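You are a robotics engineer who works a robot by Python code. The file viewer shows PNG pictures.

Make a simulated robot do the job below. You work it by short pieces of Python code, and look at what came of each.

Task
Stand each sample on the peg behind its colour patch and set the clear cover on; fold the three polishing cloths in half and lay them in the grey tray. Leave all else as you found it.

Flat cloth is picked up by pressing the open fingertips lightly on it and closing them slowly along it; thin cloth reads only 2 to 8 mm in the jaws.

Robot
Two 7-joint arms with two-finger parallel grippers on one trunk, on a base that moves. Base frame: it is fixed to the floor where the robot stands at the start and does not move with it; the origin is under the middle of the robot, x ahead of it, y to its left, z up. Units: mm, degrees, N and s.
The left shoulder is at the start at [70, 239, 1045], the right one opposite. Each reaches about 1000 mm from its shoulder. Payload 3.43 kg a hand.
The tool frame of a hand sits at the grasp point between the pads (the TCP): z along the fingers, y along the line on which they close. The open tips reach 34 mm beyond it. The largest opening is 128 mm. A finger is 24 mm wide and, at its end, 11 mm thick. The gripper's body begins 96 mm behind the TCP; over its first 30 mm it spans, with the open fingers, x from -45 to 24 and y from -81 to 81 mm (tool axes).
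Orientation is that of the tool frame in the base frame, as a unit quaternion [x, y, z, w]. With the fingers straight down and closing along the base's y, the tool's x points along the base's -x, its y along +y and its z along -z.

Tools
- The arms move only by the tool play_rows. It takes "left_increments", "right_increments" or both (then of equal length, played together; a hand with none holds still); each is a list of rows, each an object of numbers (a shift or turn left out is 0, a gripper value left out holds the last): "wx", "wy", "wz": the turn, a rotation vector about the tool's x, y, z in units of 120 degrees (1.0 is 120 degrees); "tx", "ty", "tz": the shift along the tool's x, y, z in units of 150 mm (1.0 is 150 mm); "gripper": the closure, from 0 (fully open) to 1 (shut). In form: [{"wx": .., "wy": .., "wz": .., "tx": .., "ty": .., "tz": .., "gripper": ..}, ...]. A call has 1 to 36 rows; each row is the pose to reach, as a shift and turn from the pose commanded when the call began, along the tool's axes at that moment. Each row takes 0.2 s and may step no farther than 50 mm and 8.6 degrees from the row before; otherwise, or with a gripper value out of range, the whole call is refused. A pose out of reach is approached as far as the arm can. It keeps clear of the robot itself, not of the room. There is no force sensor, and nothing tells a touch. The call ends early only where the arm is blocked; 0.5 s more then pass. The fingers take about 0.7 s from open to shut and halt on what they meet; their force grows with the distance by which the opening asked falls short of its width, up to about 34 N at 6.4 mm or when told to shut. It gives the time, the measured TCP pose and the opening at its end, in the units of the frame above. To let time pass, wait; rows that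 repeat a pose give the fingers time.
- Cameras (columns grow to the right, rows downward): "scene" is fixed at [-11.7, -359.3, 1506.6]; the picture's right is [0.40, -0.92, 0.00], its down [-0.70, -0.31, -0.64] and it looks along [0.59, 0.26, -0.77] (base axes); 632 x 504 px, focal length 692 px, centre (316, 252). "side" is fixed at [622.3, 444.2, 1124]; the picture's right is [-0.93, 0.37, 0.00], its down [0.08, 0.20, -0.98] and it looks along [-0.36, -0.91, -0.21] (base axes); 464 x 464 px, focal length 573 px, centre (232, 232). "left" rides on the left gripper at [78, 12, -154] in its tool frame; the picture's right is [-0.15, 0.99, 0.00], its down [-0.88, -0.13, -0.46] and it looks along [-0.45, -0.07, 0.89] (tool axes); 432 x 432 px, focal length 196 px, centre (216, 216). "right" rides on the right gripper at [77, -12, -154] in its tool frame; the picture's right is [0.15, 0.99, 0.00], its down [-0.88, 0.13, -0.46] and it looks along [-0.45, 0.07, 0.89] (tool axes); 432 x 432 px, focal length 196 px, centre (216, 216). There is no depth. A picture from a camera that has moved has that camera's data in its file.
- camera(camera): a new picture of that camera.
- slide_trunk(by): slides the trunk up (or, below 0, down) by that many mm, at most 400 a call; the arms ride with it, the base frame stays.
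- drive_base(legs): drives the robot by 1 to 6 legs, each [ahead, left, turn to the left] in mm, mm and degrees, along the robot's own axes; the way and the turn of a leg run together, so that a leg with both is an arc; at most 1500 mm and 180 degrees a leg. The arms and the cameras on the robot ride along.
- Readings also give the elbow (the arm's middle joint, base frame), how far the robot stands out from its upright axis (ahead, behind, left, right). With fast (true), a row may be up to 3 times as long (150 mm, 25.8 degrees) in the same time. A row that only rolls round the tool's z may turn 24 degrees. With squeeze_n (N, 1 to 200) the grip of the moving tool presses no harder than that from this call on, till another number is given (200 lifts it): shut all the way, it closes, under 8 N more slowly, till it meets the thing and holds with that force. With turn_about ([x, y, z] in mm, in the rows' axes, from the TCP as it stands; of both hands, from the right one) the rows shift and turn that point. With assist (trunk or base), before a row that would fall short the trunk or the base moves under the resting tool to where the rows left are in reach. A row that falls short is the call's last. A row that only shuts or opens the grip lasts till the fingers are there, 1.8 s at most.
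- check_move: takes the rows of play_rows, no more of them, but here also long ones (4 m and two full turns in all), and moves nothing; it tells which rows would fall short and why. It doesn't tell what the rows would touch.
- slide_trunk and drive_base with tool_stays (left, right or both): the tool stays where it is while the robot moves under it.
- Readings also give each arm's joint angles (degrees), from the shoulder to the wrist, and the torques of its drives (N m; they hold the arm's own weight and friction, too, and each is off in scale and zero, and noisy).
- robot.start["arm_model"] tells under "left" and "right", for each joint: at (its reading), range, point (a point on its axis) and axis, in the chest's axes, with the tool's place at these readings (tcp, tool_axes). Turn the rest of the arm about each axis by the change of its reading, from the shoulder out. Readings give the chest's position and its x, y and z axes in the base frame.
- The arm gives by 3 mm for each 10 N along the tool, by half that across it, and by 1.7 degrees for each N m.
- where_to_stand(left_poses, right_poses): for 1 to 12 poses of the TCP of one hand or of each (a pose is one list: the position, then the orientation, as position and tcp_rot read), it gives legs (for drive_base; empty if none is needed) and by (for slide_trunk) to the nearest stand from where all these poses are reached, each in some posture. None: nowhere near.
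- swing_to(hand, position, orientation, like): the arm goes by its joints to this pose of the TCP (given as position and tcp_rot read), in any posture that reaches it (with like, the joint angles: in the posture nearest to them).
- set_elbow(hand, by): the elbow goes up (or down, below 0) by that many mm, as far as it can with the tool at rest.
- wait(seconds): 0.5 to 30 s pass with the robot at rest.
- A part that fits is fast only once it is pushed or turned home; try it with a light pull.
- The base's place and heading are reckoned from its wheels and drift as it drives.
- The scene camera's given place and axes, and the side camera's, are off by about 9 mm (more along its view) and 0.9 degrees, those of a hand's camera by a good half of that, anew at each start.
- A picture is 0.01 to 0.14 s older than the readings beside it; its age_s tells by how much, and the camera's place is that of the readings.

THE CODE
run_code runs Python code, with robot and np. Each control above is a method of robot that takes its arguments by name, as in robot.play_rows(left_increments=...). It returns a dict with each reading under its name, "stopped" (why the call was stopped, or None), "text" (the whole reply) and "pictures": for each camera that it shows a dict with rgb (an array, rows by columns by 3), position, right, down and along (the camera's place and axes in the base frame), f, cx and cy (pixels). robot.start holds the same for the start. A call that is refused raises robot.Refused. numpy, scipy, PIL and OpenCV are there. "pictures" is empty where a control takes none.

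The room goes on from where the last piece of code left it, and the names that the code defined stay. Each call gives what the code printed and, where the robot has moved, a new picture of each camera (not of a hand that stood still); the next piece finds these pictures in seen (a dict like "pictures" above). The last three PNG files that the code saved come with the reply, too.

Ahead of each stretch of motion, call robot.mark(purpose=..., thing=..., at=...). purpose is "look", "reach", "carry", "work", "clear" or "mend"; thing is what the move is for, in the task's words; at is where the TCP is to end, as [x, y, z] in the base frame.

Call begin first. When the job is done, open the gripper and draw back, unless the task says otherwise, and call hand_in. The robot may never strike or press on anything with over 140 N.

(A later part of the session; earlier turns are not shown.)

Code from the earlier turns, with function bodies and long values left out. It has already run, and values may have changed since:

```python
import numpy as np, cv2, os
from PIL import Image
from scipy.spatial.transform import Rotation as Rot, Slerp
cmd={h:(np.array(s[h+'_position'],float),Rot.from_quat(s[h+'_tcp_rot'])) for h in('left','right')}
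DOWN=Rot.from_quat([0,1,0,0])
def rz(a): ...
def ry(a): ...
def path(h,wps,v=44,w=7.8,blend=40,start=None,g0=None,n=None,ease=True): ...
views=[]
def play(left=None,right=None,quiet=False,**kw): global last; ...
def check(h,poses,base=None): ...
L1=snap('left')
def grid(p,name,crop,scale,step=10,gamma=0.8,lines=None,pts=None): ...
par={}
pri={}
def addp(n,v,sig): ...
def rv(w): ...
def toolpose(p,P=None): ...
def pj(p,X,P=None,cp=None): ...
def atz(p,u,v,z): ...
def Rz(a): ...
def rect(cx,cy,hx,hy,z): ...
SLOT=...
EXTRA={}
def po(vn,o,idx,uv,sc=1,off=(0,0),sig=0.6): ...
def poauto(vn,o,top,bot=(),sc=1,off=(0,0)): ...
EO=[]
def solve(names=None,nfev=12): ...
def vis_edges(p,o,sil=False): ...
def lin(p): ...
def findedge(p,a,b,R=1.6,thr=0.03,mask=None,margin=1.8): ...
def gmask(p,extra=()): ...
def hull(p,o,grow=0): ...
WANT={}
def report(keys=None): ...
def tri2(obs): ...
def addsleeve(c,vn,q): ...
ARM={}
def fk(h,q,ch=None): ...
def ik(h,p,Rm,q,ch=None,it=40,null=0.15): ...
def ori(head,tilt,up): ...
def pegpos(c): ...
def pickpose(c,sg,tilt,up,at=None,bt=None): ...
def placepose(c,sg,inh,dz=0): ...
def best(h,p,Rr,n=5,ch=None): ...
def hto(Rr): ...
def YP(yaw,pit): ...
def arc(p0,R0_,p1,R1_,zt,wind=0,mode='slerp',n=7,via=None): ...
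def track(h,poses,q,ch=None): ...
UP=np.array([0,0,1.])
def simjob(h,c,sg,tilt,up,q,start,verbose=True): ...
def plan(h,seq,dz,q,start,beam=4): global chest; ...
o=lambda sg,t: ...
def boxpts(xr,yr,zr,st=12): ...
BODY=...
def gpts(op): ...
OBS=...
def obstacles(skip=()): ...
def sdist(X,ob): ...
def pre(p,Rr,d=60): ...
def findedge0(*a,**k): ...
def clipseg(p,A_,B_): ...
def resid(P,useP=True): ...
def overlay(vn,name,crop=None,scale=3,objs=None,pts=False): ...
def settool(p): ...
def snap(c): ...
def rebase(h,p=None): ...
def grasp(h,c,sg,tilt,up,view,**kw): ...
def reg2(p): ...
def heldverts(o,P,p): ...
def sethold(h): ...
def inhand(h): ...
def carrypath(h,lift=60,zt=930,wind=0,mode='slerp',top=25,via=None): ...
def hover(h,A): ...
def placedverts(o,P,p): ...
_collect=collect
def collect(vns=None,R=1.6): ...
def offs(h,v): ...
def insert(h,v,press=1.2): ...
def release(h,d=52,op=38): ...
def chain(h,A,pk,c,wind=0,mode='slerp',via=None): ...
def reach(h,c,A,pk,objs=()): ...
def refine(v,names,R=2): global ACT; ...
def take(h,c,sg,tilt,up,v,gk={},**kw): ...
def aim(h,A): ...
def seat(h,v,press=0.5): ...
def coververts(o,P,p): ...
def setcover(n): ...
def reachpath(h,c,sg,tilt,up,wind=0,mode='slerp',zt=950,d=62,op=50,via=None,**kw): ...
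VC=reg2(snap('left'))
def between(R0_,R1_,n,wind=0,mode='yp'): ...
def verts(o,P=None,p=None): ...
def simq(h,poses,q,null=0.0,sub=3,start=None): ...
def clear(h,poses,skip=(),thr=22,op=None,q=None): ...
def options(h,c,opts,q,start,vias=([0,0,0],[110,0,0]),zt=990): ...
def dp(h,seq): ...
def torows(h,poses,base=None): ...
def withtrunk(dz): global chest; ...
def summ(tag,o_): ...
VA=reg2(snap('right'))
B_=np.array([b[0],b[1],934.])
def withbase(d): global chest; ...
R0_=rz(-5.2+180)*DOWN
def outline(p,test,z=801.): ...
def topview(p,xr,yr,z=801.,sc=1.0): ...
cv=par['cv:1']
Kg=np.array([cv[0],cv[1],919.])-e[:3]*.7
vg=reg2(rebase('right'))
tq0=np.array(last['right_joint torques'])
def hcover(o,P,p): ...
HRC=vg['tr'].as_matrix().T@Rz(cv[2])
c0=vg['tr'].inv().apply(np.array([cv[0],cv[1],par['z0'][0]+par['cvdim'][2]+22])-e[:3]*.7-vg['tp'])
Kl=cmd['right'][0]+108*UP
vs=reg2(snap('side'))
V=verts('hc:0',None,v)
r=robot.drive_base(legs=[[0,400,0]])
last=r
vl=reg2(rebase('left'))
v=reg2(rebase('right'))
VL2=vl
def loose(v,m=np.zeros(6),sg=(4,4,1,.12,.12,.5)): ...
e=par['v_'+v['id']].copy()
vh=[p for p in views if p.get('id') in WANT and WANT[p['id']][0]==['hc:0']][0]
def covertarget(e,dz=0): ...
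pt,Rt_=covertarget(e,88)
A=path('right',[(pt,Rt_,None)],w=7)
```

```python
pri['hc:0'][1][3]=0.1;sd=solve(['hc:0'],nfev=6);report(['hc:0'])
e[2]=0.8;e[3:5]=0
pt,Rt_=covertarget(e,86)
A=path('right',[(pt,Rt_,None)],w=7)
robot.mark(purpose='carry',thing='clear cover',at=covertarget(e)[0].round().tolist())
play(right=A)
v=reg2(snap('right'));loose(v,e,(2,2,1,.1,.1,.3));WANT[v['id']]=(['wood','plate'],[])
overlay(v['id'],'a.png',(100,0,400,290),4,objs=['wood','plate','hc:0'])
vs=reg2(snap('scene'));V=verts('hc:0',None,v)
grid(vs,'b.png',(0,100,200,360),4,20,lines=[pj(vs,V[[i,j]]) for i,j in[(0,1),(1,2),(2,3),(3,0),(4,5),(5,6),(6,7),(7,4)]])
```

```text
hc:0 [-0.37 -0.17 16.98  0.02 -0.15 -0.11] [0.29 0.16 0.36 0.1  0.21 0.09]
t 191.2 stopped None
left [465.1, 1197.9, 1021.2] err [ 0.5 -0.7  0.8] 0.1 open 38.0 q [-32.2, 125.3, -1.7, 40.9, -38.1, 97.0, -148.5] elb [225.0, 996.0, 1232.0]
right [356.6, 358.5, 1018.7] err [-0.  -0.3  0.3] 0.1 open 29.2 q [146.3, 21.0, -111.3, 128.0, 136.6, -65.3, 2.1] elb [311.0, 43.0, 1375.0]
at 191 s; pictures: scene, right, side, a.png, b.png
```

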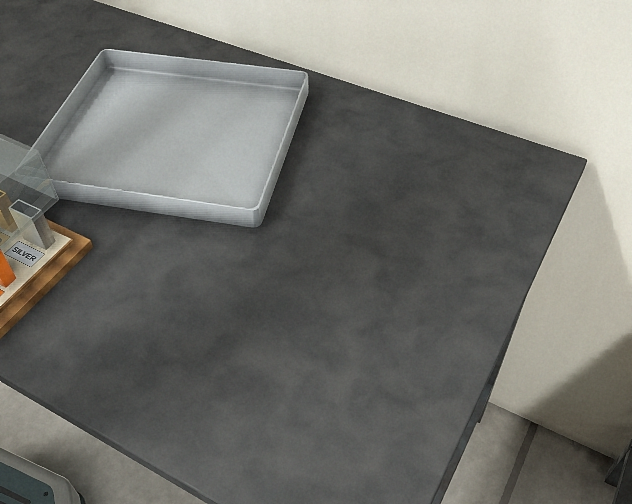

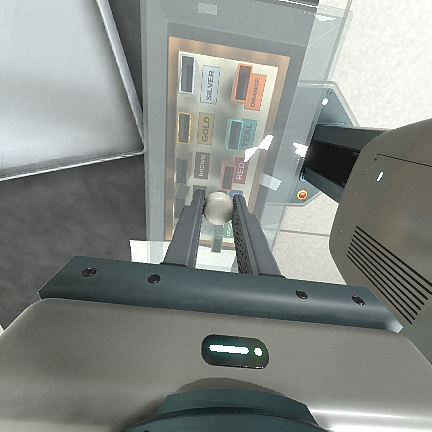

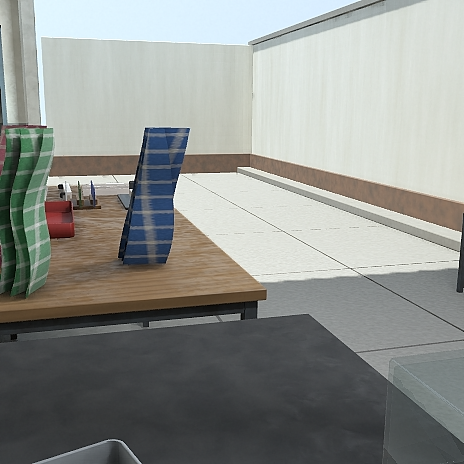

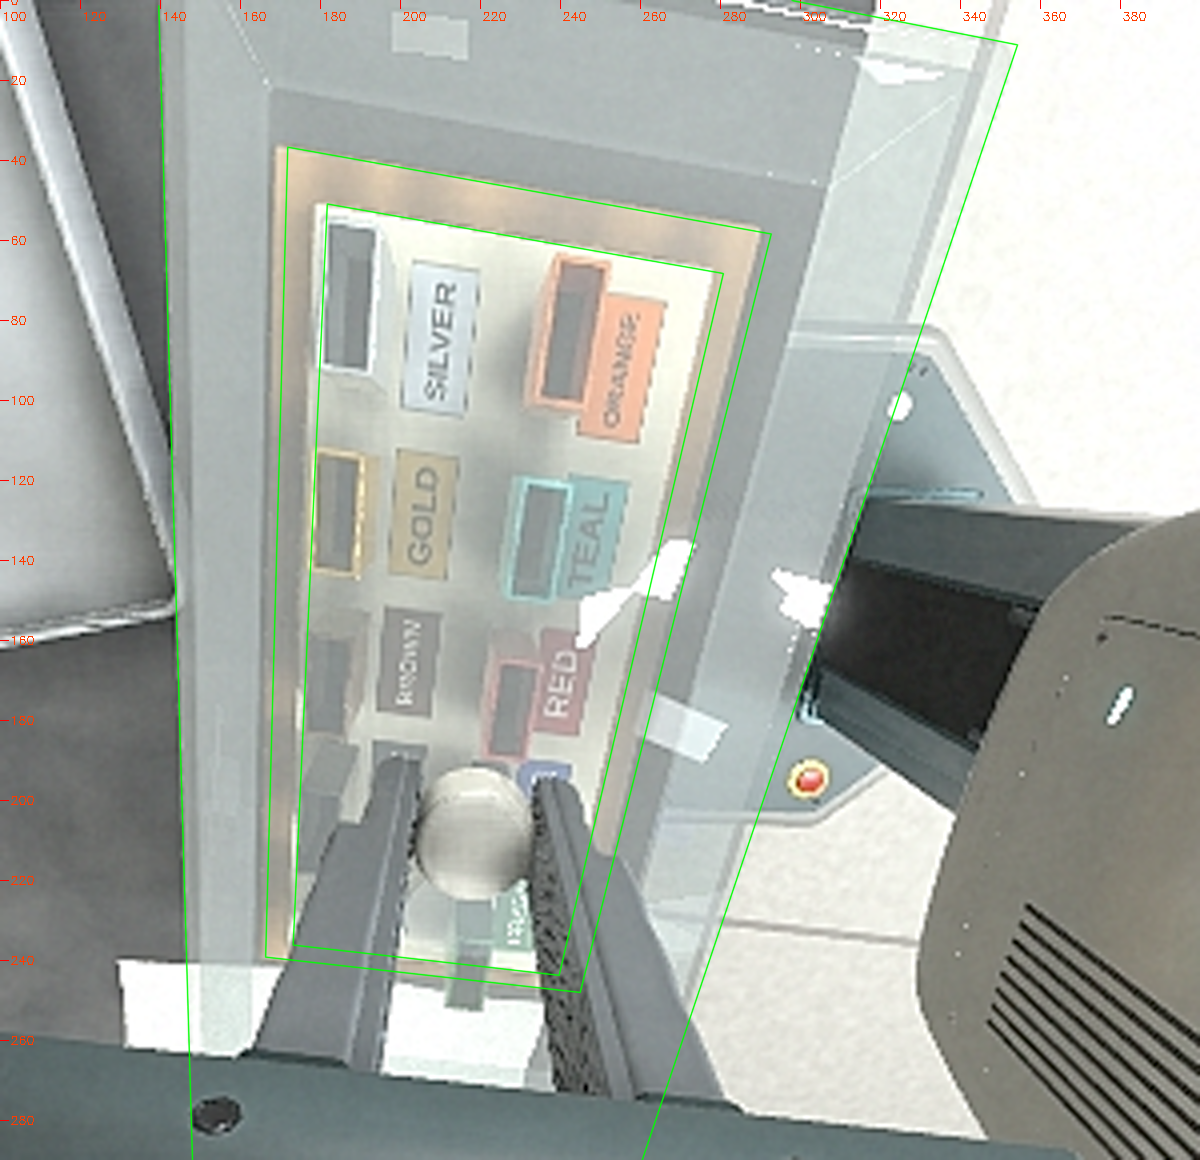

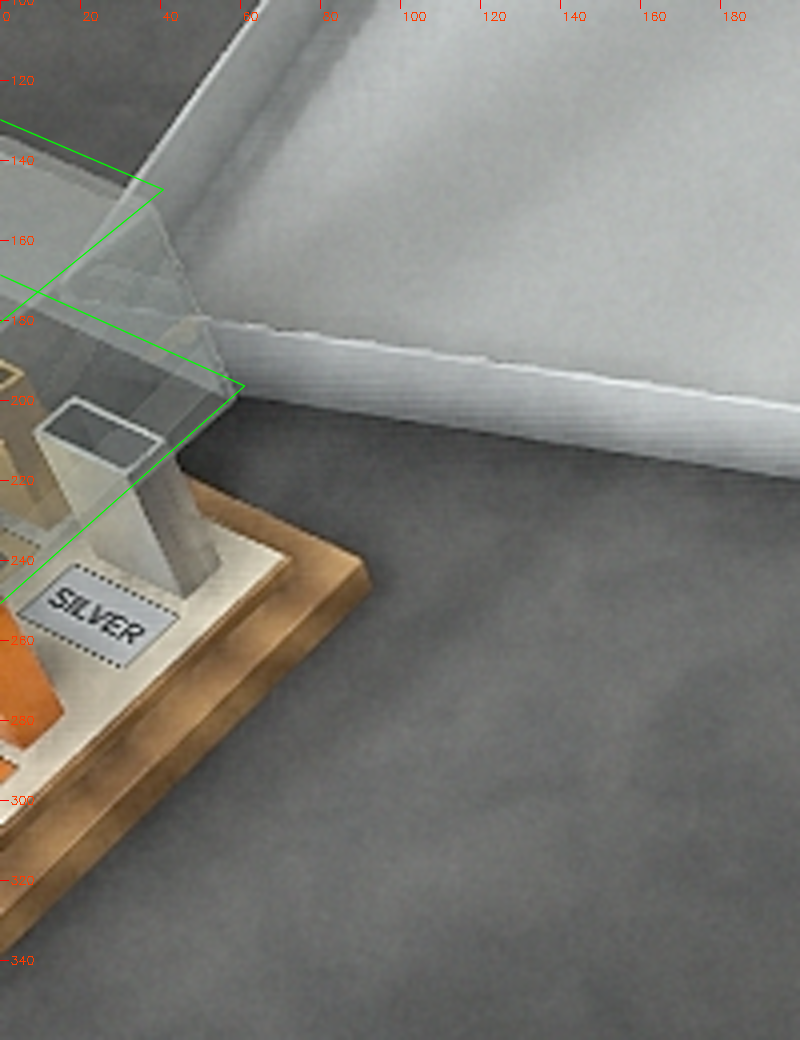

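```python
vn=v['id'];loose(v,[-2,-4,0.5,0,0,0],(4,4,1,.1,.1,.5))
po(vn,'wood',[5,4],[(276,146),(760,229)],4,(100,0),1);po(vn,'plate',[5,4],[(316,203),(713,268)],4,(100,0),1)
solve(['v_'+vn],nfev=5)
KN=[[(200,185),(236,185),(236,228),(200,228)],[(240,130),(280,130),(280,165),(240,165)]]
WANT[vn]=(['wood','plate','hc:0']+['patch:'+k for k in SLOT]+['p:'+k for k in SLOT],KN)
for k in SLOT: par['p:'+k][:]=0
def coll_cover(vn):
    o,x=WANT[vn];WANT[vn]=([k for k in o if k!='hc:0'],x);collect([vn]);keep=[e_ for e_ in EO if e_[0]==vn]
    WANT[vn]=(['hc:0'],[]);collect([vn]);EO.extend(keep);WANT[vn]=(o,x)
def coveroff(v):
    V=verts('hc:0',None,v);b=par['board'];W=(V[:4]-[b[0],b[1],par['z0'][0]+par['wood'][2]])@Rz(b[2]);print('bottom corners in board frame\n',W.round(1),'centre',W.mean(0).round(1))
for it in range(2): coll_cover(vn);sd=solve(['v_'+vn,'hc:0'],nfev=5)
report(['v_'+vn,'hc:0']);coveroff(v)
e=par['v_'+vn].copy();rebase('right')
pt,Rt_=covertarget(e,17)
A=[(covertarget(e,z)[0],Rt_,None) for z in(80,70,52,34,22,17)]
play(right=A)
v=reg2(snap('right'));vn=v['id'];loose(v,e,(1,1,1,.1,.1,.2));WANT[vn]=(['wood','plate','hc:0']+['patch:'+k for k in SLOT]+['p:'+k for k in SLOT],KN)
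for it in range(2): coll_cover(vn);sd=solve(['v_'+vn,'hc:0'],nfev=5)
report(['v_'+vn,'hc:0']);coveroff(v)
overlay(vn,'a.png',(100,0,400,290),4,objs=['wood','plate','hc:0'])
vs=reg2(snap('scene'));V=verts('hc:0',None,v)
grid(vs,'b.png',(0,150,140,340),6,20,lines=[pj(vs,V[[i,j]]) for i,j in[(0,1),(1,2),(2,3),(3,0),(4,5),(5,6),(6,7),(7,4)]])
```

```text
v_R50 [-1.2  -4.4   0.29 -0.01  0.05 -0.37] [0.35 0.28 0.22 0.07 0.09 0.05]
hc:0 [-0.27 -0.27 17.25  0.02 -0.06 -0.03] [0.2  0.14 0.29 0.1  0.16 0.06]
bottom corners in board frame
 [[ -80.9  164.8   85. ]
 [ -83.3 -165.1   86.4]
 [  75.2 -166.3   85.9]
 [  77.7  163.6   84.5]] centre [-2.8 -0.7 85.5]
t 192.9 stopped None
left [465.1, 1198.0, 1021.3] err [ 0.5 -0.6  0.9] 0.1 open 38.0 q [-32.1, 125.3, -1.7, 40.9, -38.1, 97.0, -148.5] elb [225.0, 996.0, 1232.0]
right [358.2, 359.5, 950.0] err [-1.   1.1 -0.2] 0.2 open 29.2 q [142.3, 17.5, -116.7, 133.7, 127.2, -55.3, 7.9] elb [340.0, 67.0, 1362.0]
v_R52 [-0.82 -4.75  0.54  0.03  0.14 -0.38] [0.23 0.2  0.23 0.08 0.09 0.04]
hc:0 [-0.35 -0.2  17.03  0.02 -0.07 -0.02] [0.17 0.12 0.24 0.1  0.14 0.05]
bottom corners in board frame
 [[ -80.1  165.6   17.1]
 [ -79.8 -164.3   17.1]
 [  78.8 -164.1   17.3]
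 [  78.5  165.7   17.3]] centre [-0.6  0.7 17.2]
at 193 s; pictures: scene, right, side, a.png, b.png
```

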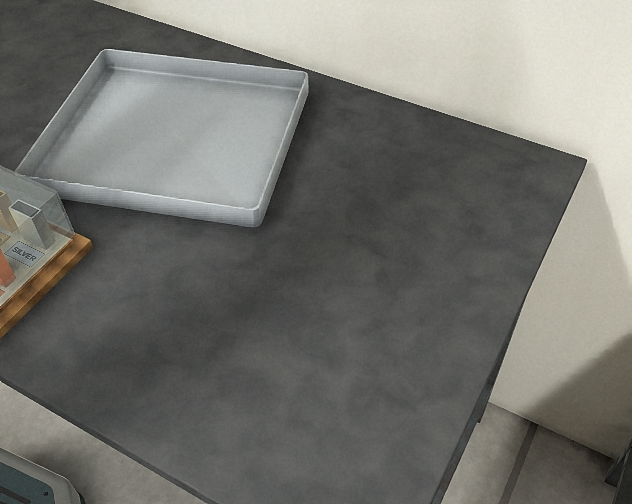

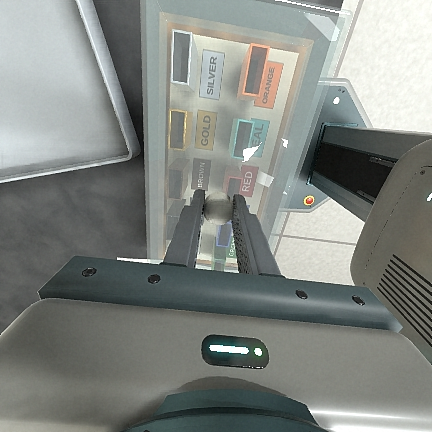

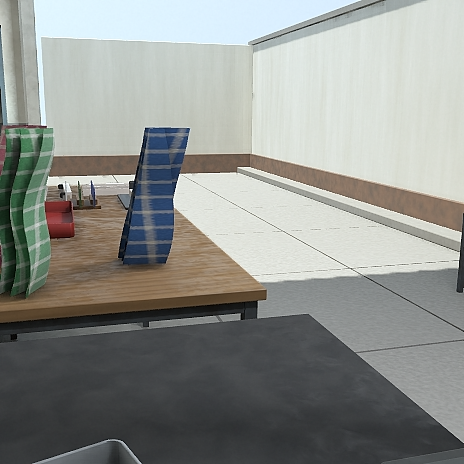

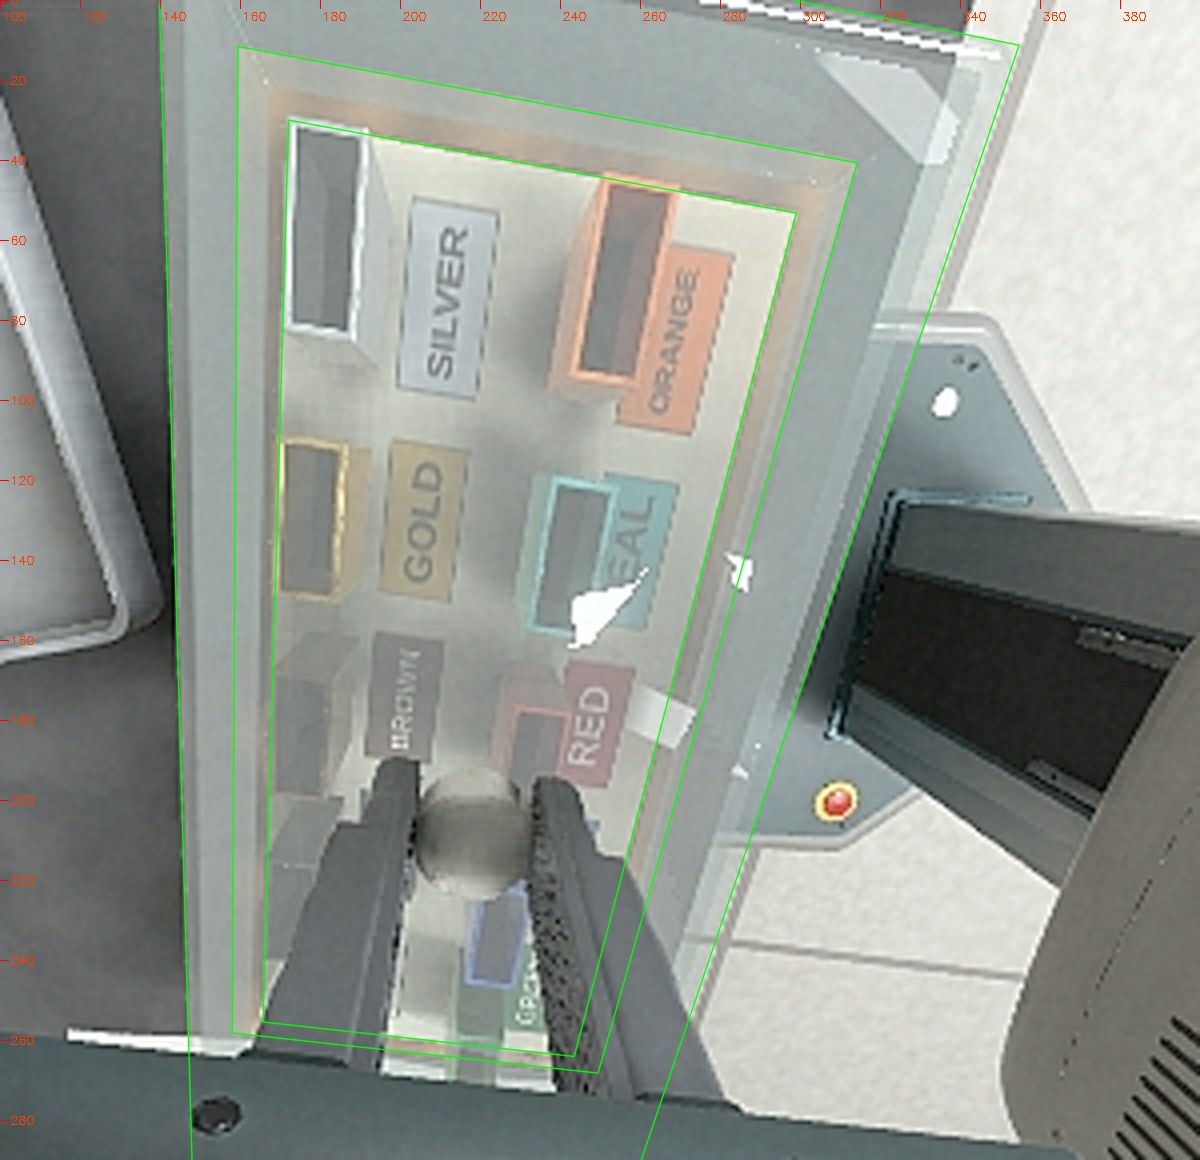

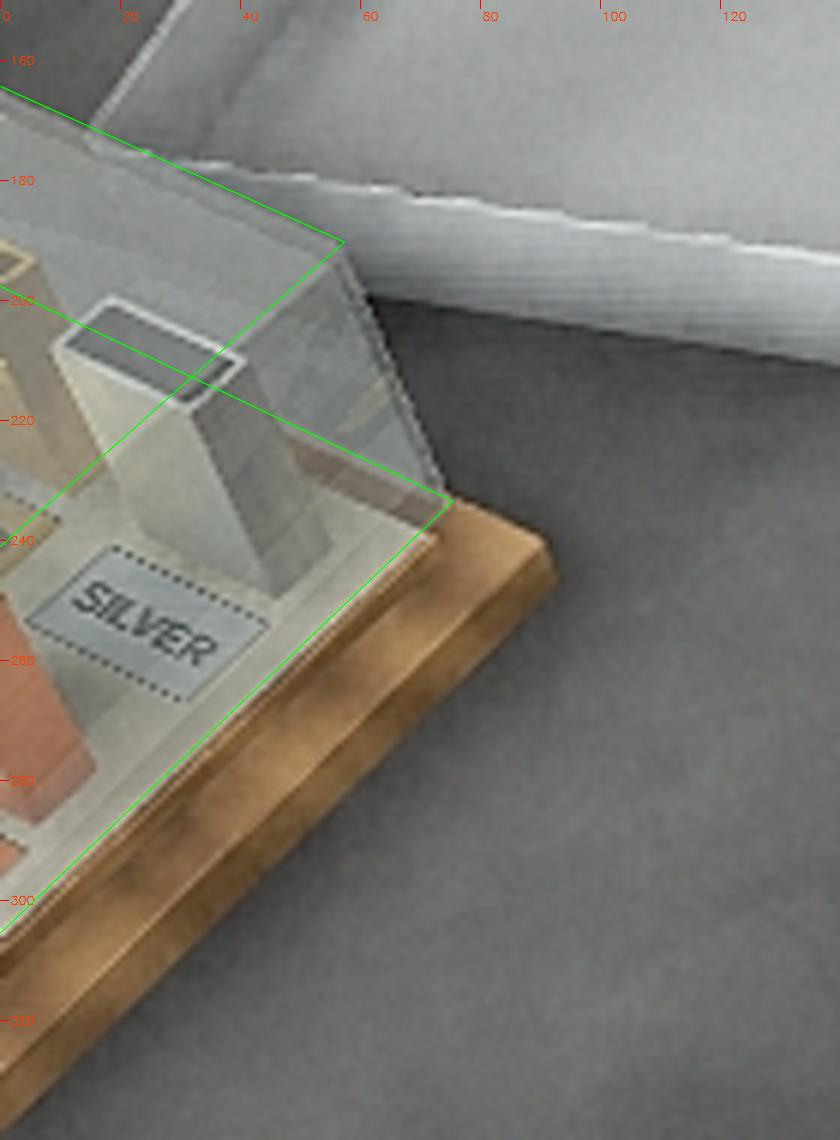

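```python
e=par['v_'+vn].copy();rebase('right');tq0=np.array(last['right_joint torques'])
pt,Rt_=covertarget(e,0)
play(right=[(covertarget(e,z)[0],Rt_,None) for z in(14,10,6,2,-1,-2.5)])
print('dtq',(np.array(last['right_joint torques'])-tq0).round(2))
v=reg2(snap('right'));vn=v['id'];loose(v,e,(1,1,1,.1,.1,.2));WANT[vn]=(['wood','plate','hc:0']+['patch:'+k for k in SLOT]+['p:'+k for k in SLOT],KN)
for it in range(2): coll_cover(vn);sd=solve(['v_'+vn],nfev=5)
report(['v_'+vn]);coveroff(v)
vs=reg2(snap('scene'));V=verts('hc:0',None,v)
grid(vs,'b.png',(0,150,140,340),6,20)
```

```text
t 194.4 stopped None
left [464.8, 1198.0, 1021.4] err [ 0.2 -0.6  1. ] 0.1 open 38.0 q [-32.1, 125.3, -1.7, 41.0, -38.1, 96.9, -148.5] elb [225.0, 996.0, 1232.0]
right [359.0, 358.8, 934.6] err [0.1 0.1 4.4] 0.2 open 29.2 q [140.9, 16.8, -117.9, 134.6, 124.5, -53.5, 9.5] elb [349.0, 72.0, 1356.0]
dtq [-3.04 -0.89 -2.03  1.69  0.29 -0.19 -0.1 ]
v_R54 [-0.73 -4.65  0.65  0.07  0.23 -0.37] [0.2  0.19 0.23 0.08 0.09 0.04]
bottom corners in board frame
 [[ -79.5  165.     2.2]
 [ -79.  -164.8    1.8]
 [  79.6 -164.6    1.6]
 [  79.1  165.3    2. ]] centre [0.1 0.2 1.9]
at 194 s; pictures: scene, right, side, b.png
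```

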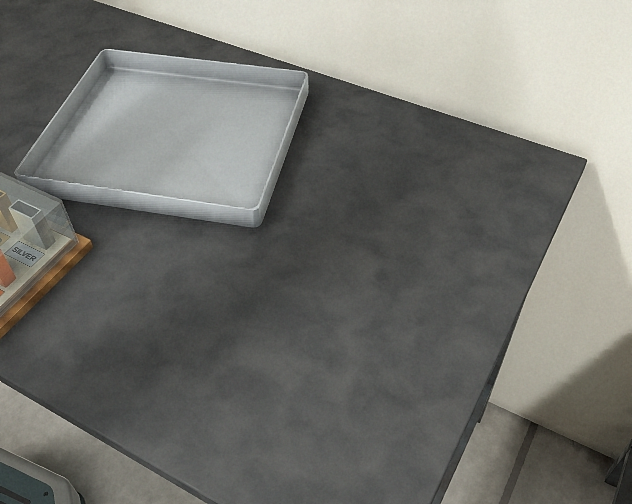

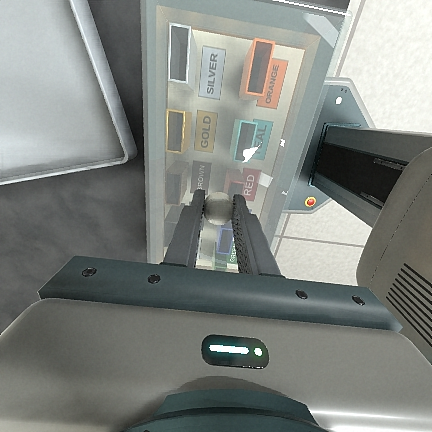

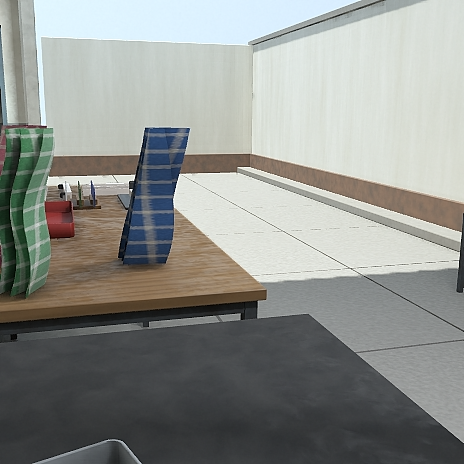

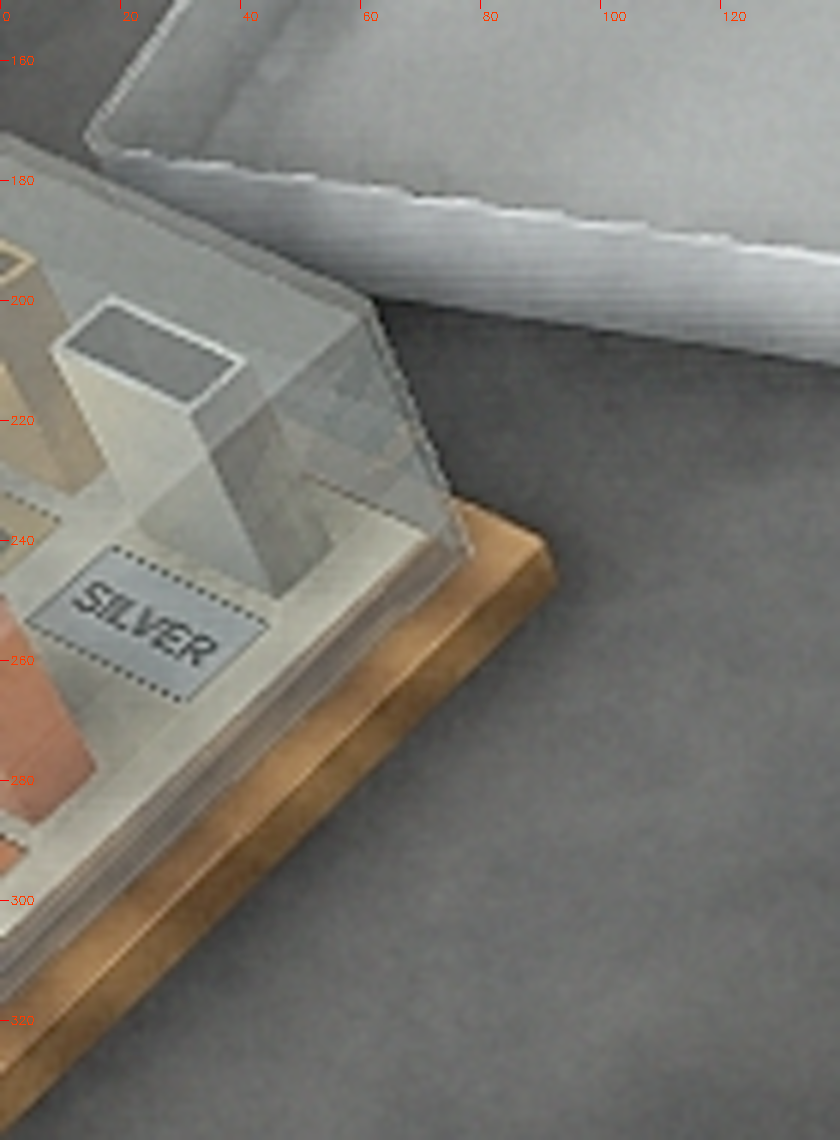

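```python
EB=par['v_'+vn].copy();EBp=v['tp'].copy()
def w2o(X):  # world -> present odometry frame
    X=np.asarray(X,float);return EBp+(X-EBp-np.r_[EB[:2],0])@Rz(EB[5])
def corner(p,u,v_,z=801.):
    g=cv2.cvtColor(p['rgb'],cv2.COLOR_RGB2GRAY).astype(np.float32);c=np.array([[[u-.5,v_-.5]]],np.float32)
    c2=cv2.cornerSubPix(g,c.copy(),(3,3),(-1,-1),(3,30,.01))[0,0]+.5
    if np.hypot(*(c2-[u,v_]))>2.5: c2=np.array([u,v_])
    return atz(p,*c2,z)[:2].round(1)
print('white FR,FL,NL (VC)',[corner(VC,*q_) for q_ in((100,67.5),(171.3,199.7),(291,146.7))],'NR,FL (L1)',[corner(L1,*q_) for q_ in((300.5,75.5),(395.7,197.5))])
print('teal NR (VC)',corner(VC,305.7,186),'yellow FR (VC)',corner(VC,74.7,283))
print('teal FR,FL,NL',[corner(VL2,*q_) for q_ in((51.5,10),(127,165),(251,120))],'yellow NR,NL,FL',[corner(VL2,*q_) for q_ in((29,49.5),(116.5,187),(21,233.5))])
print('green table',atz(VL2,331,236,800).round(),'foot',atz(VL2,269,184,0).round())
def trayverts(o,P,p):
    q=P['tray'];d=P['trdim'];return np.r_[rect(0,0,d[0]-d[3],d[1]-d[3],0),rect(0,0,d[0],d[1],d[2])]@Rz(q[2]).T+[q[0],q[1],P['z0'][0]]
EXTRA['tr']=trayverts;addp('tray',[664.5,186,11.7],[10,10,3]);addp('trdim',[156,178,37,0],[10,10,5,5])
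ST=reg2(snap('scene'));WANT[ST['id']]=(['tr:0'],[[(0,165),(70,195),(70,260),(0,260)]]);WANT['L0'][0].append('tr:0');WANT['L7'][0].append('tr:0');WANT[VA['id']][0].append('tr:0')
for R_ in(5,3,1.6):
    collect([ST['id'],'L0','L7',VA['id']],R=R_);sd=solve(['tray','trdim'],nfev=6)
report(['tray','trdim']);overlay(ST['id'],'a.png',(0,30,330,240),4,objs=['tr:0'])
print('floor edge',[(Rz(par['tray'][2]).T@(atz(ST,u,v_,803)-[*par['tray'][:2],0])).round() for u,v_ in((111,69),(200,78),(45,172))])
```

```text
white FR,FL,NL (VC) [array([551.5, 532.9]), array([570.3, 782.1]), array([318.8, 803.8])] NR,FL (L1) [array([299.3, 555.2]), array([570.4, 781.6])]
teal NR (VC) [321.2 885.2] yellow FR (VC) [888.8 843.6]
teal FR,FL,NL [array([567.5, 847.4]), array([ 606.2, 1093.8]), array([ 357.8, 1136.2])] yellow NR,NL,FL [array([635.2, 867.7]), array([ 648., 1117.]), array([ 901.9, 1100.6])]
green table [ 304. 1422.  800.] foot [ 263. 1473.    0.]
tray [665.97 186.37  11.99] [0.19 0.1  0.04]
trdim [157.8  179.16  39.62   0.41] [0.18 0.1  0.13 0.13]
floor edge [array([150., 170., 803.]), array([155.,  10., 803.]), array([-112.,  164.,  803.])]
at 194 s; pictures: a.png
```

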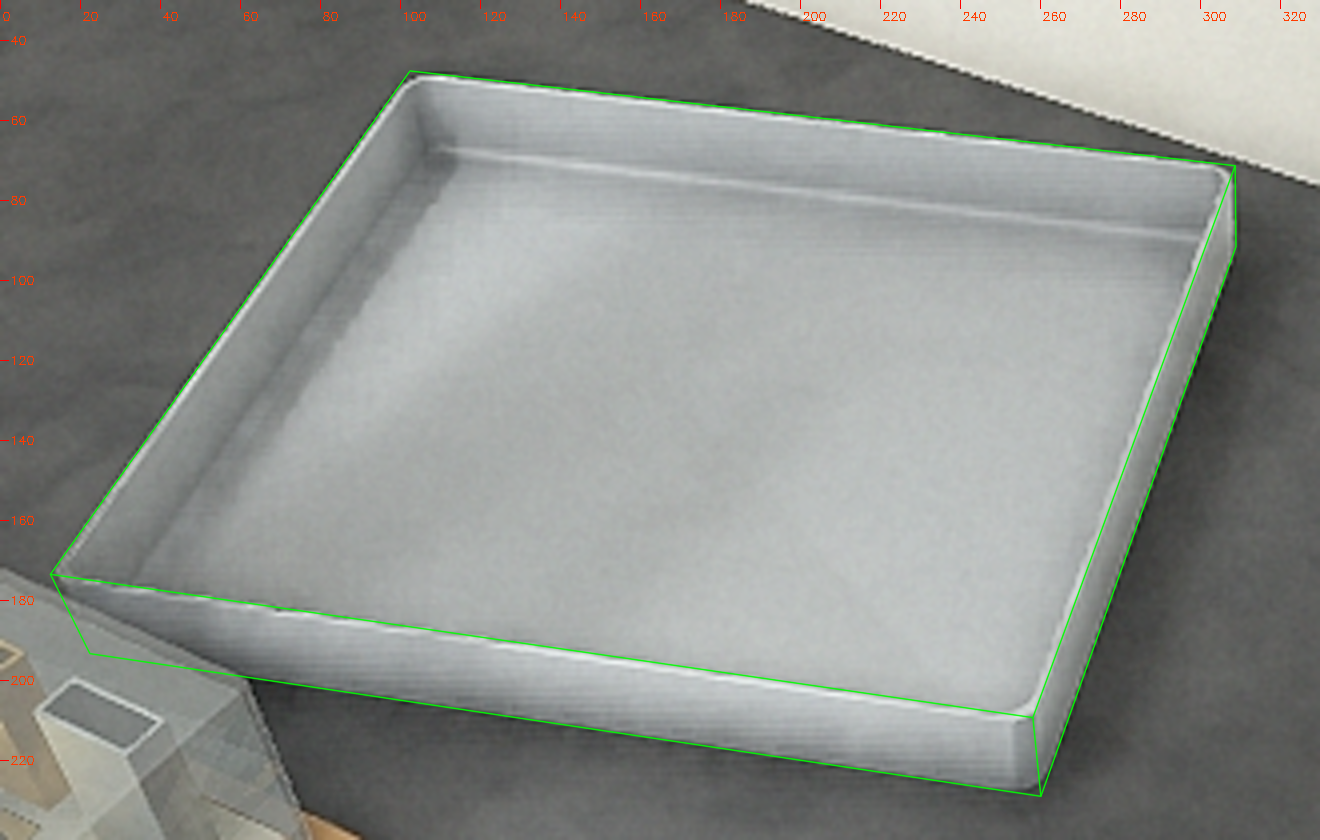

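```python
b=par['board'];c_=w2o([b[0],b[1],855.5]);OBS['cover']=(c_,b[2]+.37,[79.5,165,40]);OBS['knob']=(c_+[0,0,55],0,[15,15,17])
TR=par['tray'].copy();TC=w2o([TR[0],TR[1],0]);TY=TR[2]-EB[5];print(TC,TY)
def settray(TC,TY):
    OBS.pop('tray',None)
    for n,(dx,dy,hx,hy) in dict(rimF=(156,0,2,179),rimN=(-156,0,2,179),rimL=(0,177,158,2),rimR=(0,-177,158,2)).items():
        OBS[n]=(TC*[1,1,0]+Rz(TY)@[dx,dy,819.5],TY,[hx,hy,20])
    OBS['floor']=(TC*[1,1,0]+[0,0,801.3],TY,[158,179,1.7])
settray(TC,TY)
def hands(tip,yaw,sep,tilt=0,flipL=False):
    """poses of both hands for a fingertip midpoint; fold line along yaw+90; fingers lean forward by tilt"""
    out={};M=rz(yaw)*ry(-tilt)
    for h,sg in(('left',1),('right',-1)):
        Rr=M*rz(-90 if(flipL and h=='left') else 90)*DOWN
        out[h]=(np.asarray(tip,float)+Rz(yaw)[:,1]*sg*sep/2-34*Rr.as_matrix()[:,2],Rr)
    return out
def bipath(wps,start,v=44,w=7.8,blend=40,flipL=False):
    """wps: (tip,yaw,sep,tilt); one timing for both hands"""
    W=np.array([np.r_[x[0],x[1],x[2],x[3]] for x in [start]+list(wps)],float);d=np.diff(W,axis=0)
    cost=np.maximum((np.linalg.norm(d[:,:3],axis=1)+np.radians(np.abs(d[:,3]))*100+np.radians(np.abs(d[:,5]))*34)/v,np.hypot(d[:,3],d[:,5])/w).clip(1e-3);T=np.r_[0,np.cumsum(cost)]
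    N=int(np.ceil(T[-1]+1));wt=np.ones(N);wt[0]=wt[-1]=.5;out={'left':[],'right':[]};states=[]
    for t in np.cumsum(wt)/wt.sum()*T[-1]:
        bb=min(blend/v,t,T[-1]-t);ts=np.clip(t+np.linspace(-bb,bb,9),0,T[-1]);x=np.array([np.interp(ts,T,W[:,k]).mean() for k in range(6)])
        H=hands(x[:3],x[3],x[4],x[5],flipL);states.append((x[:3],x[3],x[4],x[5]))
        for h in out: out[h].append((*H[h],None))
    return out,states
def tp(xp,z,yp=0): return TC*[1,1,0]+Rz(TY)@[xp,yp,z]
WC=w2o([435,668.5,0]);WY=-4.5+.37;SEP=194
def layplan(xf,tilt): return [(tp(xf+150,935),TY,SEP-3,0),(tp(xf+110,880),TY,SEP-3,tilt*.4),(tp(xf+20,813),TY,SEP-3,tilt)]
def summ2(h,tag,o_):
    lo,hi=ARM[h]['lim'].T;Q=np.array([x[0] for x in o_]);m=np.minimum(Q-lo,hi-Q).min(0)
    print('  ',h,tag,len(o_),'err',round(max(x[1] for x in o_)),'margin',round(m.min()),'j',m.argmin()+1,o_[-1][0].round(),o_[-1][2][3].round())
s0=(WC+[0,0,799],WY,SEP,0);H0=hands(*s0);Hh=hands(WC+[0,0,880],WY,SEP,0)
Bp,_=bipath([(WC+[0,0,1030],WY,SEP-3,0),(tp(32,1030),TY,SEP-3,0)]+layplan(-118,20),s0)
qr=np.array(last['right_joint angles']);p0,R0c=cmd['right']
AR=path('right',[(p0+[0,0,55],R0c,None),(np.r_[Hh['right'][0][:2],965],Hh['right'][1],None),(*Hh['right'],None)],blend=25)
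o1=simq('right',AR+[(*H0['right'],None)],qr);summ2('right','reach',o1);summ2('right','lay',simq('right',Bp['right'],o1[-1][0]))
ql=np.array(last['left_joint angles'])
for flip in(False,True):
  Bp,_=bipath([(WC+[0,0,1030],WY,SEP-3,0),(tp(32,1030),TY,SEP-3,0)]+layplan(-118,20),s0,flipL=flip);Ht=hands(WC+[0,0,930],WY,SEP,0,flip);H0=hands(*s0,flip)
  for seed in([110,50,-100,125,-65,90,-45+180*flip],[110,50,-100,125,115,-90,135-180*flip]):
    q1,e_,pts=ik('left',Ht['left'][0],Ht['left'][1].as_matrix(),seed,null=.02);print('flip',flip,q1.round(),round(e_))
    o1=simq('left',[(*H0['left'],None)],q1);summ2('left','lay',simq('left',Bp['left'],o1[-1][0]))
    print('     swing',[fk('left',ql+(q1-ql)*f)[0].round().astype(int).tolist() for f in(.2,.4,.6,.8)])
Ht=hands(WC+[0,0,900],WY,SEP,0);AL=path('left',[(*Ht['left'],None)]);o1=simq('left',AL,ql);summ2('left','direct',o1)
Bp,_=bipath([(WC+[0,0,1030],WY,SEP-3,0),(tp(32,1030),TY,SEP-3,0)]+layplan(-118,20),s0);summ2('left','direct+lay',simq('left',[(*hands(*s0)['left'],None)]+Bp['left'],o1[-1][0]))
```

```text
[667.77487444 193.0249836    0.        ] 12.358440625513376
   right reach 10 err 0 margin 9 j 2 [ 126.  -14. -120.  101.  126.  -51.    7.] [ 413.  303. 1267.]
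   right lay 26 err 0 margin 10 j 2 [ 121.   60. -126.  120.   84.  -61.  -42.] [ 285. -188. 1147.]
flip False [121.  67. -99. 124. -69.  99. -37.] 0
   left lay 26 err 0 margin 8 j 6 [ 115.   -9. -112.   96.  -86.   71.   24.] [ 454.  554. 1204.]
     swing [[342, 1203, 962], [333, 1118, 869], [395, 981, 841], [443, 850, 889]]
flip False [ 122.   67. -100.  124.  111.  -99.  143.] 0
   left lay 26 err 95 margin 0 j 2 [ 145.  -23. -145.   97.  147.  -30.  172.] [ 315.  467. 1341.]
     swing [[530, 1229, 1046], [580, 1260, 1052], [653, 1160, 967], [640, 897, 929]]
flip True [ 122.   67. -101.  124.  -69.   99.  143.] 0
   left lay 26 err 95 margin 0 j 2 [ 145.  -23. -145.   97.  -33.   30.  172.] [ 315.  467. 1341.]
     swing [[341, 1203, 962], [333, 1118, 868], [396, 981, 840], [444, 849, 888]]
flip True [121.  67. -99. 124. 111. -99. -37.] 0
   left lay 26 err 0 margin 8 j 6 [ 115.   -9. -112.   96.   94.  -71.   24.] [ 454.  555. 1203.]
     swing [[531, 1229, 1047], [581, 1260, 1053], [652, 1161, 968], [640, 898, 929]]
   left direct 11 err 6 margin 0 j 2 [-16. 147.   4. 126. -46.  48. -65.] [ 197.  882. 1377.]
   left direct+lay 27 err 501 margin 0 j 1 [-66. 147.  77. 115. -96.  81.  40.] [ 414.  858. 1186.]
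at 194 s; pictures: none, as the robot has not moved
```

```python
Bp,_=bipath([(WC+[0,0,1030],WY,SEP-3,0),(tp(32,1030),TY,SEP-3,0)]+layplan(-118,20),s0);H0=hands(*s0);Hh=hands(WC+[0,0,880],WY,SEP,0)
x0=fk('left',ql)[0];cand=[];lo,hi=ARM['left']['lim'].T
for y in(780,860,940):
  for z in(930,980,1040):
    for j1 in(40,60,80,100,120):
      pe=np.array([445,y,z]);q1,e_,pts=ik('left',pe,H0['left'][1].as_matrix(),[j1,70,-j1+10,115,-65,90,-45],null=0)
      if e_>1: continue
      T_=np.array([fk('left',ql+(q1-ql)*f)[0] for f in np.linspace(0,1,21)]);u=(pe-x0)/np.linalg.norm(pe-x0);dd=T_-x0
      dev=np.linalg.norm(dd-np.outer(dd@u,u),axis=1).max();dip=min(z,x0[2])-T_[:,2].min()
      cand.append((round(dip),round(dev),y,z,q1.round(),round(np.minimum(q1-lo,hi-q1).min()),pts[3].round()))
for c in sorted(cand,key=lambda c:c[0])[:14]: print(c)
for c in cand:
    if c[3]==980 and c[2]==780: print(c)
```

```text
(48, 152, 940, 930, array([ 72.,  80., -48., 111., -84., 113., -64.]), 2, array([ 163., 1067., 1029.]))
(58, 171, 940, 930, array([ 89.,  82., -68., 111., -83., 110., -64.]), 5, array([ 155., 1069., 1049.]))
(63, 156, 860, 930, array([ 75.,  74., -49., 119., -81., 115., -49.]), 0, array([ 209., 1054., 1021.]))
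(71, 170, 860, 930, array([ 90.,  76., -69., 119., -79., 109., -50.]), 6, array([ 196., 1059., 1051.]))
(73, 192, 940, 930, array([107.,  82., -89., 111., -81., 106., -65.]), 9, array([ 149., 1070., 1066.]))
(83, 167, 780, 930, array([ 78.,  65., -52., 125., -78., 115., -33.]), 0, array([ 269., 1028., 1017.]))
(83, 167, 780, 930, array([ 78.,  65., -52., 125., -78., 115., -33.]), 0, array([ 269., 1028., 1018.]))
(84, 187, 860, 930, array([108.,  77., -89., 119., -78., 104., -51.]), 11, array([ 187., 1060., 1078.]))
(89, 175, 780, 930, array([ 92.,  68., -70., 125., -76., 108., -35.]), 7, array([ 253., 1036., 1057.]))
(92, 214, 940, 930, array([ 127.,   82., -110.,  111.,  -80.,  103.,  -65.]), 12, array([ 144., 1069., 1083.]))
(94, 165, 860, 980, array([ 96.,  74., -67., 116., -75., 115., -49.]), 0, array([ 211., 1053., 1066.]))
(98, 187, 940, 980, array([112.,  80., -86., 108., -78., 113., -64.]), 2, array([ 162., 1066., 1080.]))
(101, 187, 780, 930, array([108.,  69., -90., 125., -75., 101., -37.]), 14, array([ 239., 1039., 1096.]))
(101, 204, 860, 930, array([ 125.,   76., -110.,  119.,  -76.,   99.,  -52.]), 16, array([ 178., 1059., 1106.]))
(109, 166, 780, 980, array([ 93.,  65., -62., 122., -72., 115., -33.]), 0, array([ 271., 1027., 1064.]))
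(111, 168, 780, 980, array([ 97.,  66., -67., 122., -71., 113., -34.]), 2, array([ 264., 1029., 1076.]))
(123, 179, 780, 980, array([112.,  67., -87., 122., -70., 106., -37.]), 9, array([ 245., 1033., 1115.]))
(140, 193, 780, 980, array([ 129.,   67., -107.,  122.,  -68.,   98.,  -40.]), 17, array([ 227., 1031., 1155.]))
at 194 s; pictures: none, as the robot has not moved
```

```python
cand=[]
for x in(420,480):
 for y in(820,880,940):
  for z in(915,945):
   for tl in(0,15,30):
    for j1 in(55,75,95):
      pe=np.array([x,y,z]);Re=ori(WY-90,tl,1);q1,e_,pts=ik('left',pe,Re.as_matrix(),[j1,75,-j1+15,115,-65,95,-55],null=0)
      mg=np.minimum(q1-lo,hi-q1).min()
      if e_>1 or mg<5: continue
      F=[fk('left',ql+(q1-ql)*f) for f in np.linspace(0,1,21)];T_=np.array([f[0] for f in F]);u=(pe-x0)/np.linalg.norm(pe-x0);dd=T_-x0
      dev=np.linalg.norm(dd-np.outer(dd@u,u),axis=1).max();dip=min(z,x0[2])-T_[:,2].min();low=min((np.r_[BODY,gpts(38)]@f[1].T+f[0])[:,2].min() for f in F)
      if dev<190: cand.append((round(dip),round(dev),round(low),(x,y,z,tl),q1.round(),round(mg),pts[3].round()))
cand.sort(key=lambda c:c[0])
for c in cand[:10]:
    pe=np.array(c[3][:3],float);Re=ori(WY-90,c[3][3],1);AL=path('left',[(*Hh['left'],None)],start=(pe,Re));o1=simq('left',AL+[(*H0['left'],None)],c[4]);o2=simq('left',Bp['left'],o1[-1][0])
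    print(c);summ2('left','to pinch',o1);summ2('left','lay',o2)
```

```text
(9, 96, 870, (420, 940, 915, 30), array([ 50.,  90., -37.,  99., -58.,  99., -79.]), 16, array([ 100., 1077., 1044.]))
   left to pinch 6 err 8 margin 0 j 6 [ 63.  66. -52. 130. -90. 107. -34.] [ 250. 1031.  968.]
   left lay 26 err 15 margin 0 j 6 [101.  -5. -98.  96. -98.  88.  24.] [ 484.  579. 1120.]
(15, 94, 863, (420, 880, 915, 30), array([ 51.,  88., -37., 108., -58.,  95., -70.]), 20, array([ 110., 1076., 1035.]))
   left to pinch 6 err 7 margin 0 j 6 [ 63.  66. -52. 130. -90. 107. -34.] [ 250. 1031.  969.]
   left lay 26 err 15 margin 0 j 6 [101.  -5. -98.  96. -98.  88.  24.] [ 484.  579. 1120.]
(16, 109, 860, (420, 940, 915, 15), array([ 56.,  87., -38., 107., -71., 103., -71.]), 12, array([ 112., 1076., 1038.]))
   left to pinch 6 err 7 margin 0 j 6 [ 64.  66. -52. 130. -90. 107. -34.] [ 250. 1032.  970.]
   left lay 26 err 15 margin 0 j 6 [101.  -5. -98.  96. -98.  88.  24.] [ 484.  579. 1120.]
(17, 95, 892, (420, 940, 945, 30), array([ 54.,  88., -35.,  98., -58., 104., -76.]), 11, array([ 109., 1076., 1039.]))
   left to pinch 6 err 7 margin 0 j 6 [ 63.  66. -52. 130. -90. 107. -34.] [ 250. 1031.  969.]
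   left lay 26 err 15 margin 0 j 6 [101.  -5. -98.  96. -98.  88.  24.] [ 484.  579. 1120.]
(18, 124, 861, (420, 940, 915, 30), array([ 71.,  90., -59.,  99., -58.,  98., -79.]), 17, array([  99., 1077., 1045.]))
   left to pinch 6 err 0 margin 4 j 6 [ 72.  68. -63. 130. -88. 102. -35.] [ 246. 1037.  997.]
   left lay 26 err 15 margin 0 j 6 [101.  -5. -98.  96. -98.  88.  24.] [ 484.  579. 1120.]
(23, 118, 856, (420, 880, 915, 30), array([ 71.,  88., -58., 108., -58.,  94., -70.]), 21, array([ 109., 1076., 1042.]))
   left to pinch 6 err 0 margin 5 j 6 [ 72.  68. -63. 130. -88. 102. -35.] [ 246. 1037.  997.]
   left lay 26 err 15 margin 0 j 6 [101.  -5. -98.  96. -98.  88.  24.] [ 484.  579. 1120.]
(24, 112, 851, (420, 880, 915, 15), array([ 58.,  84., -38., 115., -71., 103., -60.]), 12, array([ 136., 1073., 1025.]))
   left to pinch 5 err 6 margin 0 j 6 [ 64.  66. -52. 130. -90. 107. -34.] [ 250. 1031.  969.]
   left lay 26 err 15 margin 0 j 6 [101.  -5. -98.  96. -98.  88.  24.] [ 484.  579. 1120.]
(24, 93, 885, (420, 880, 945, 30), array([ 55.,  86., -35., 107., -57., 100., -66.]), 15, array([ 121., 1075., 1032.]))
   left to pinch 6 err 6 margin 0 j 6 [ 63.  66. -52. 130. -90. 107. -34.] [ 250. 1031.  969.]
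   left lay 26 err 15 margin 0 j 6 [101.  -5. -98.  96. -98.  88.  24.] [ 484.  579. 1120.]
(25, 100, 852, (420, 820, 915, 30), array([ 54.,  84., -37., 116., -60.,  92., -59.]), 23, array([ 135., 1073., 1019.]))
   left to pinch 6 err 6 margin 0 j 6 [ 63.  66. -52. 130. -90. 107. -34.] [ 250. 1031.  969.]
   left lay 26 err 15 margin 0 j 6 [101.  -5. -98.  96. -98.  88.  24.] [ 484.  579. 1120.]
(25, 135, 852, (420, 940, 915, 15), array([ 76.,  88., -59., 107., -71., 102., -71.]), 13, array([ 110., 1076., 1045.]))
   left to pinch 6 err 0 margin 5 j 6 [ 73.  69. -64. 130. -88. 102. -35.] [ 246. 1038. 1000.]
   left lay 26 err 15 margin 0 j 6 [101.  -5. -98.  96. -98.  88.  24.] [ 484.  579. 1120.]
at 194 s; pictures: none, as the robot has not moved
```

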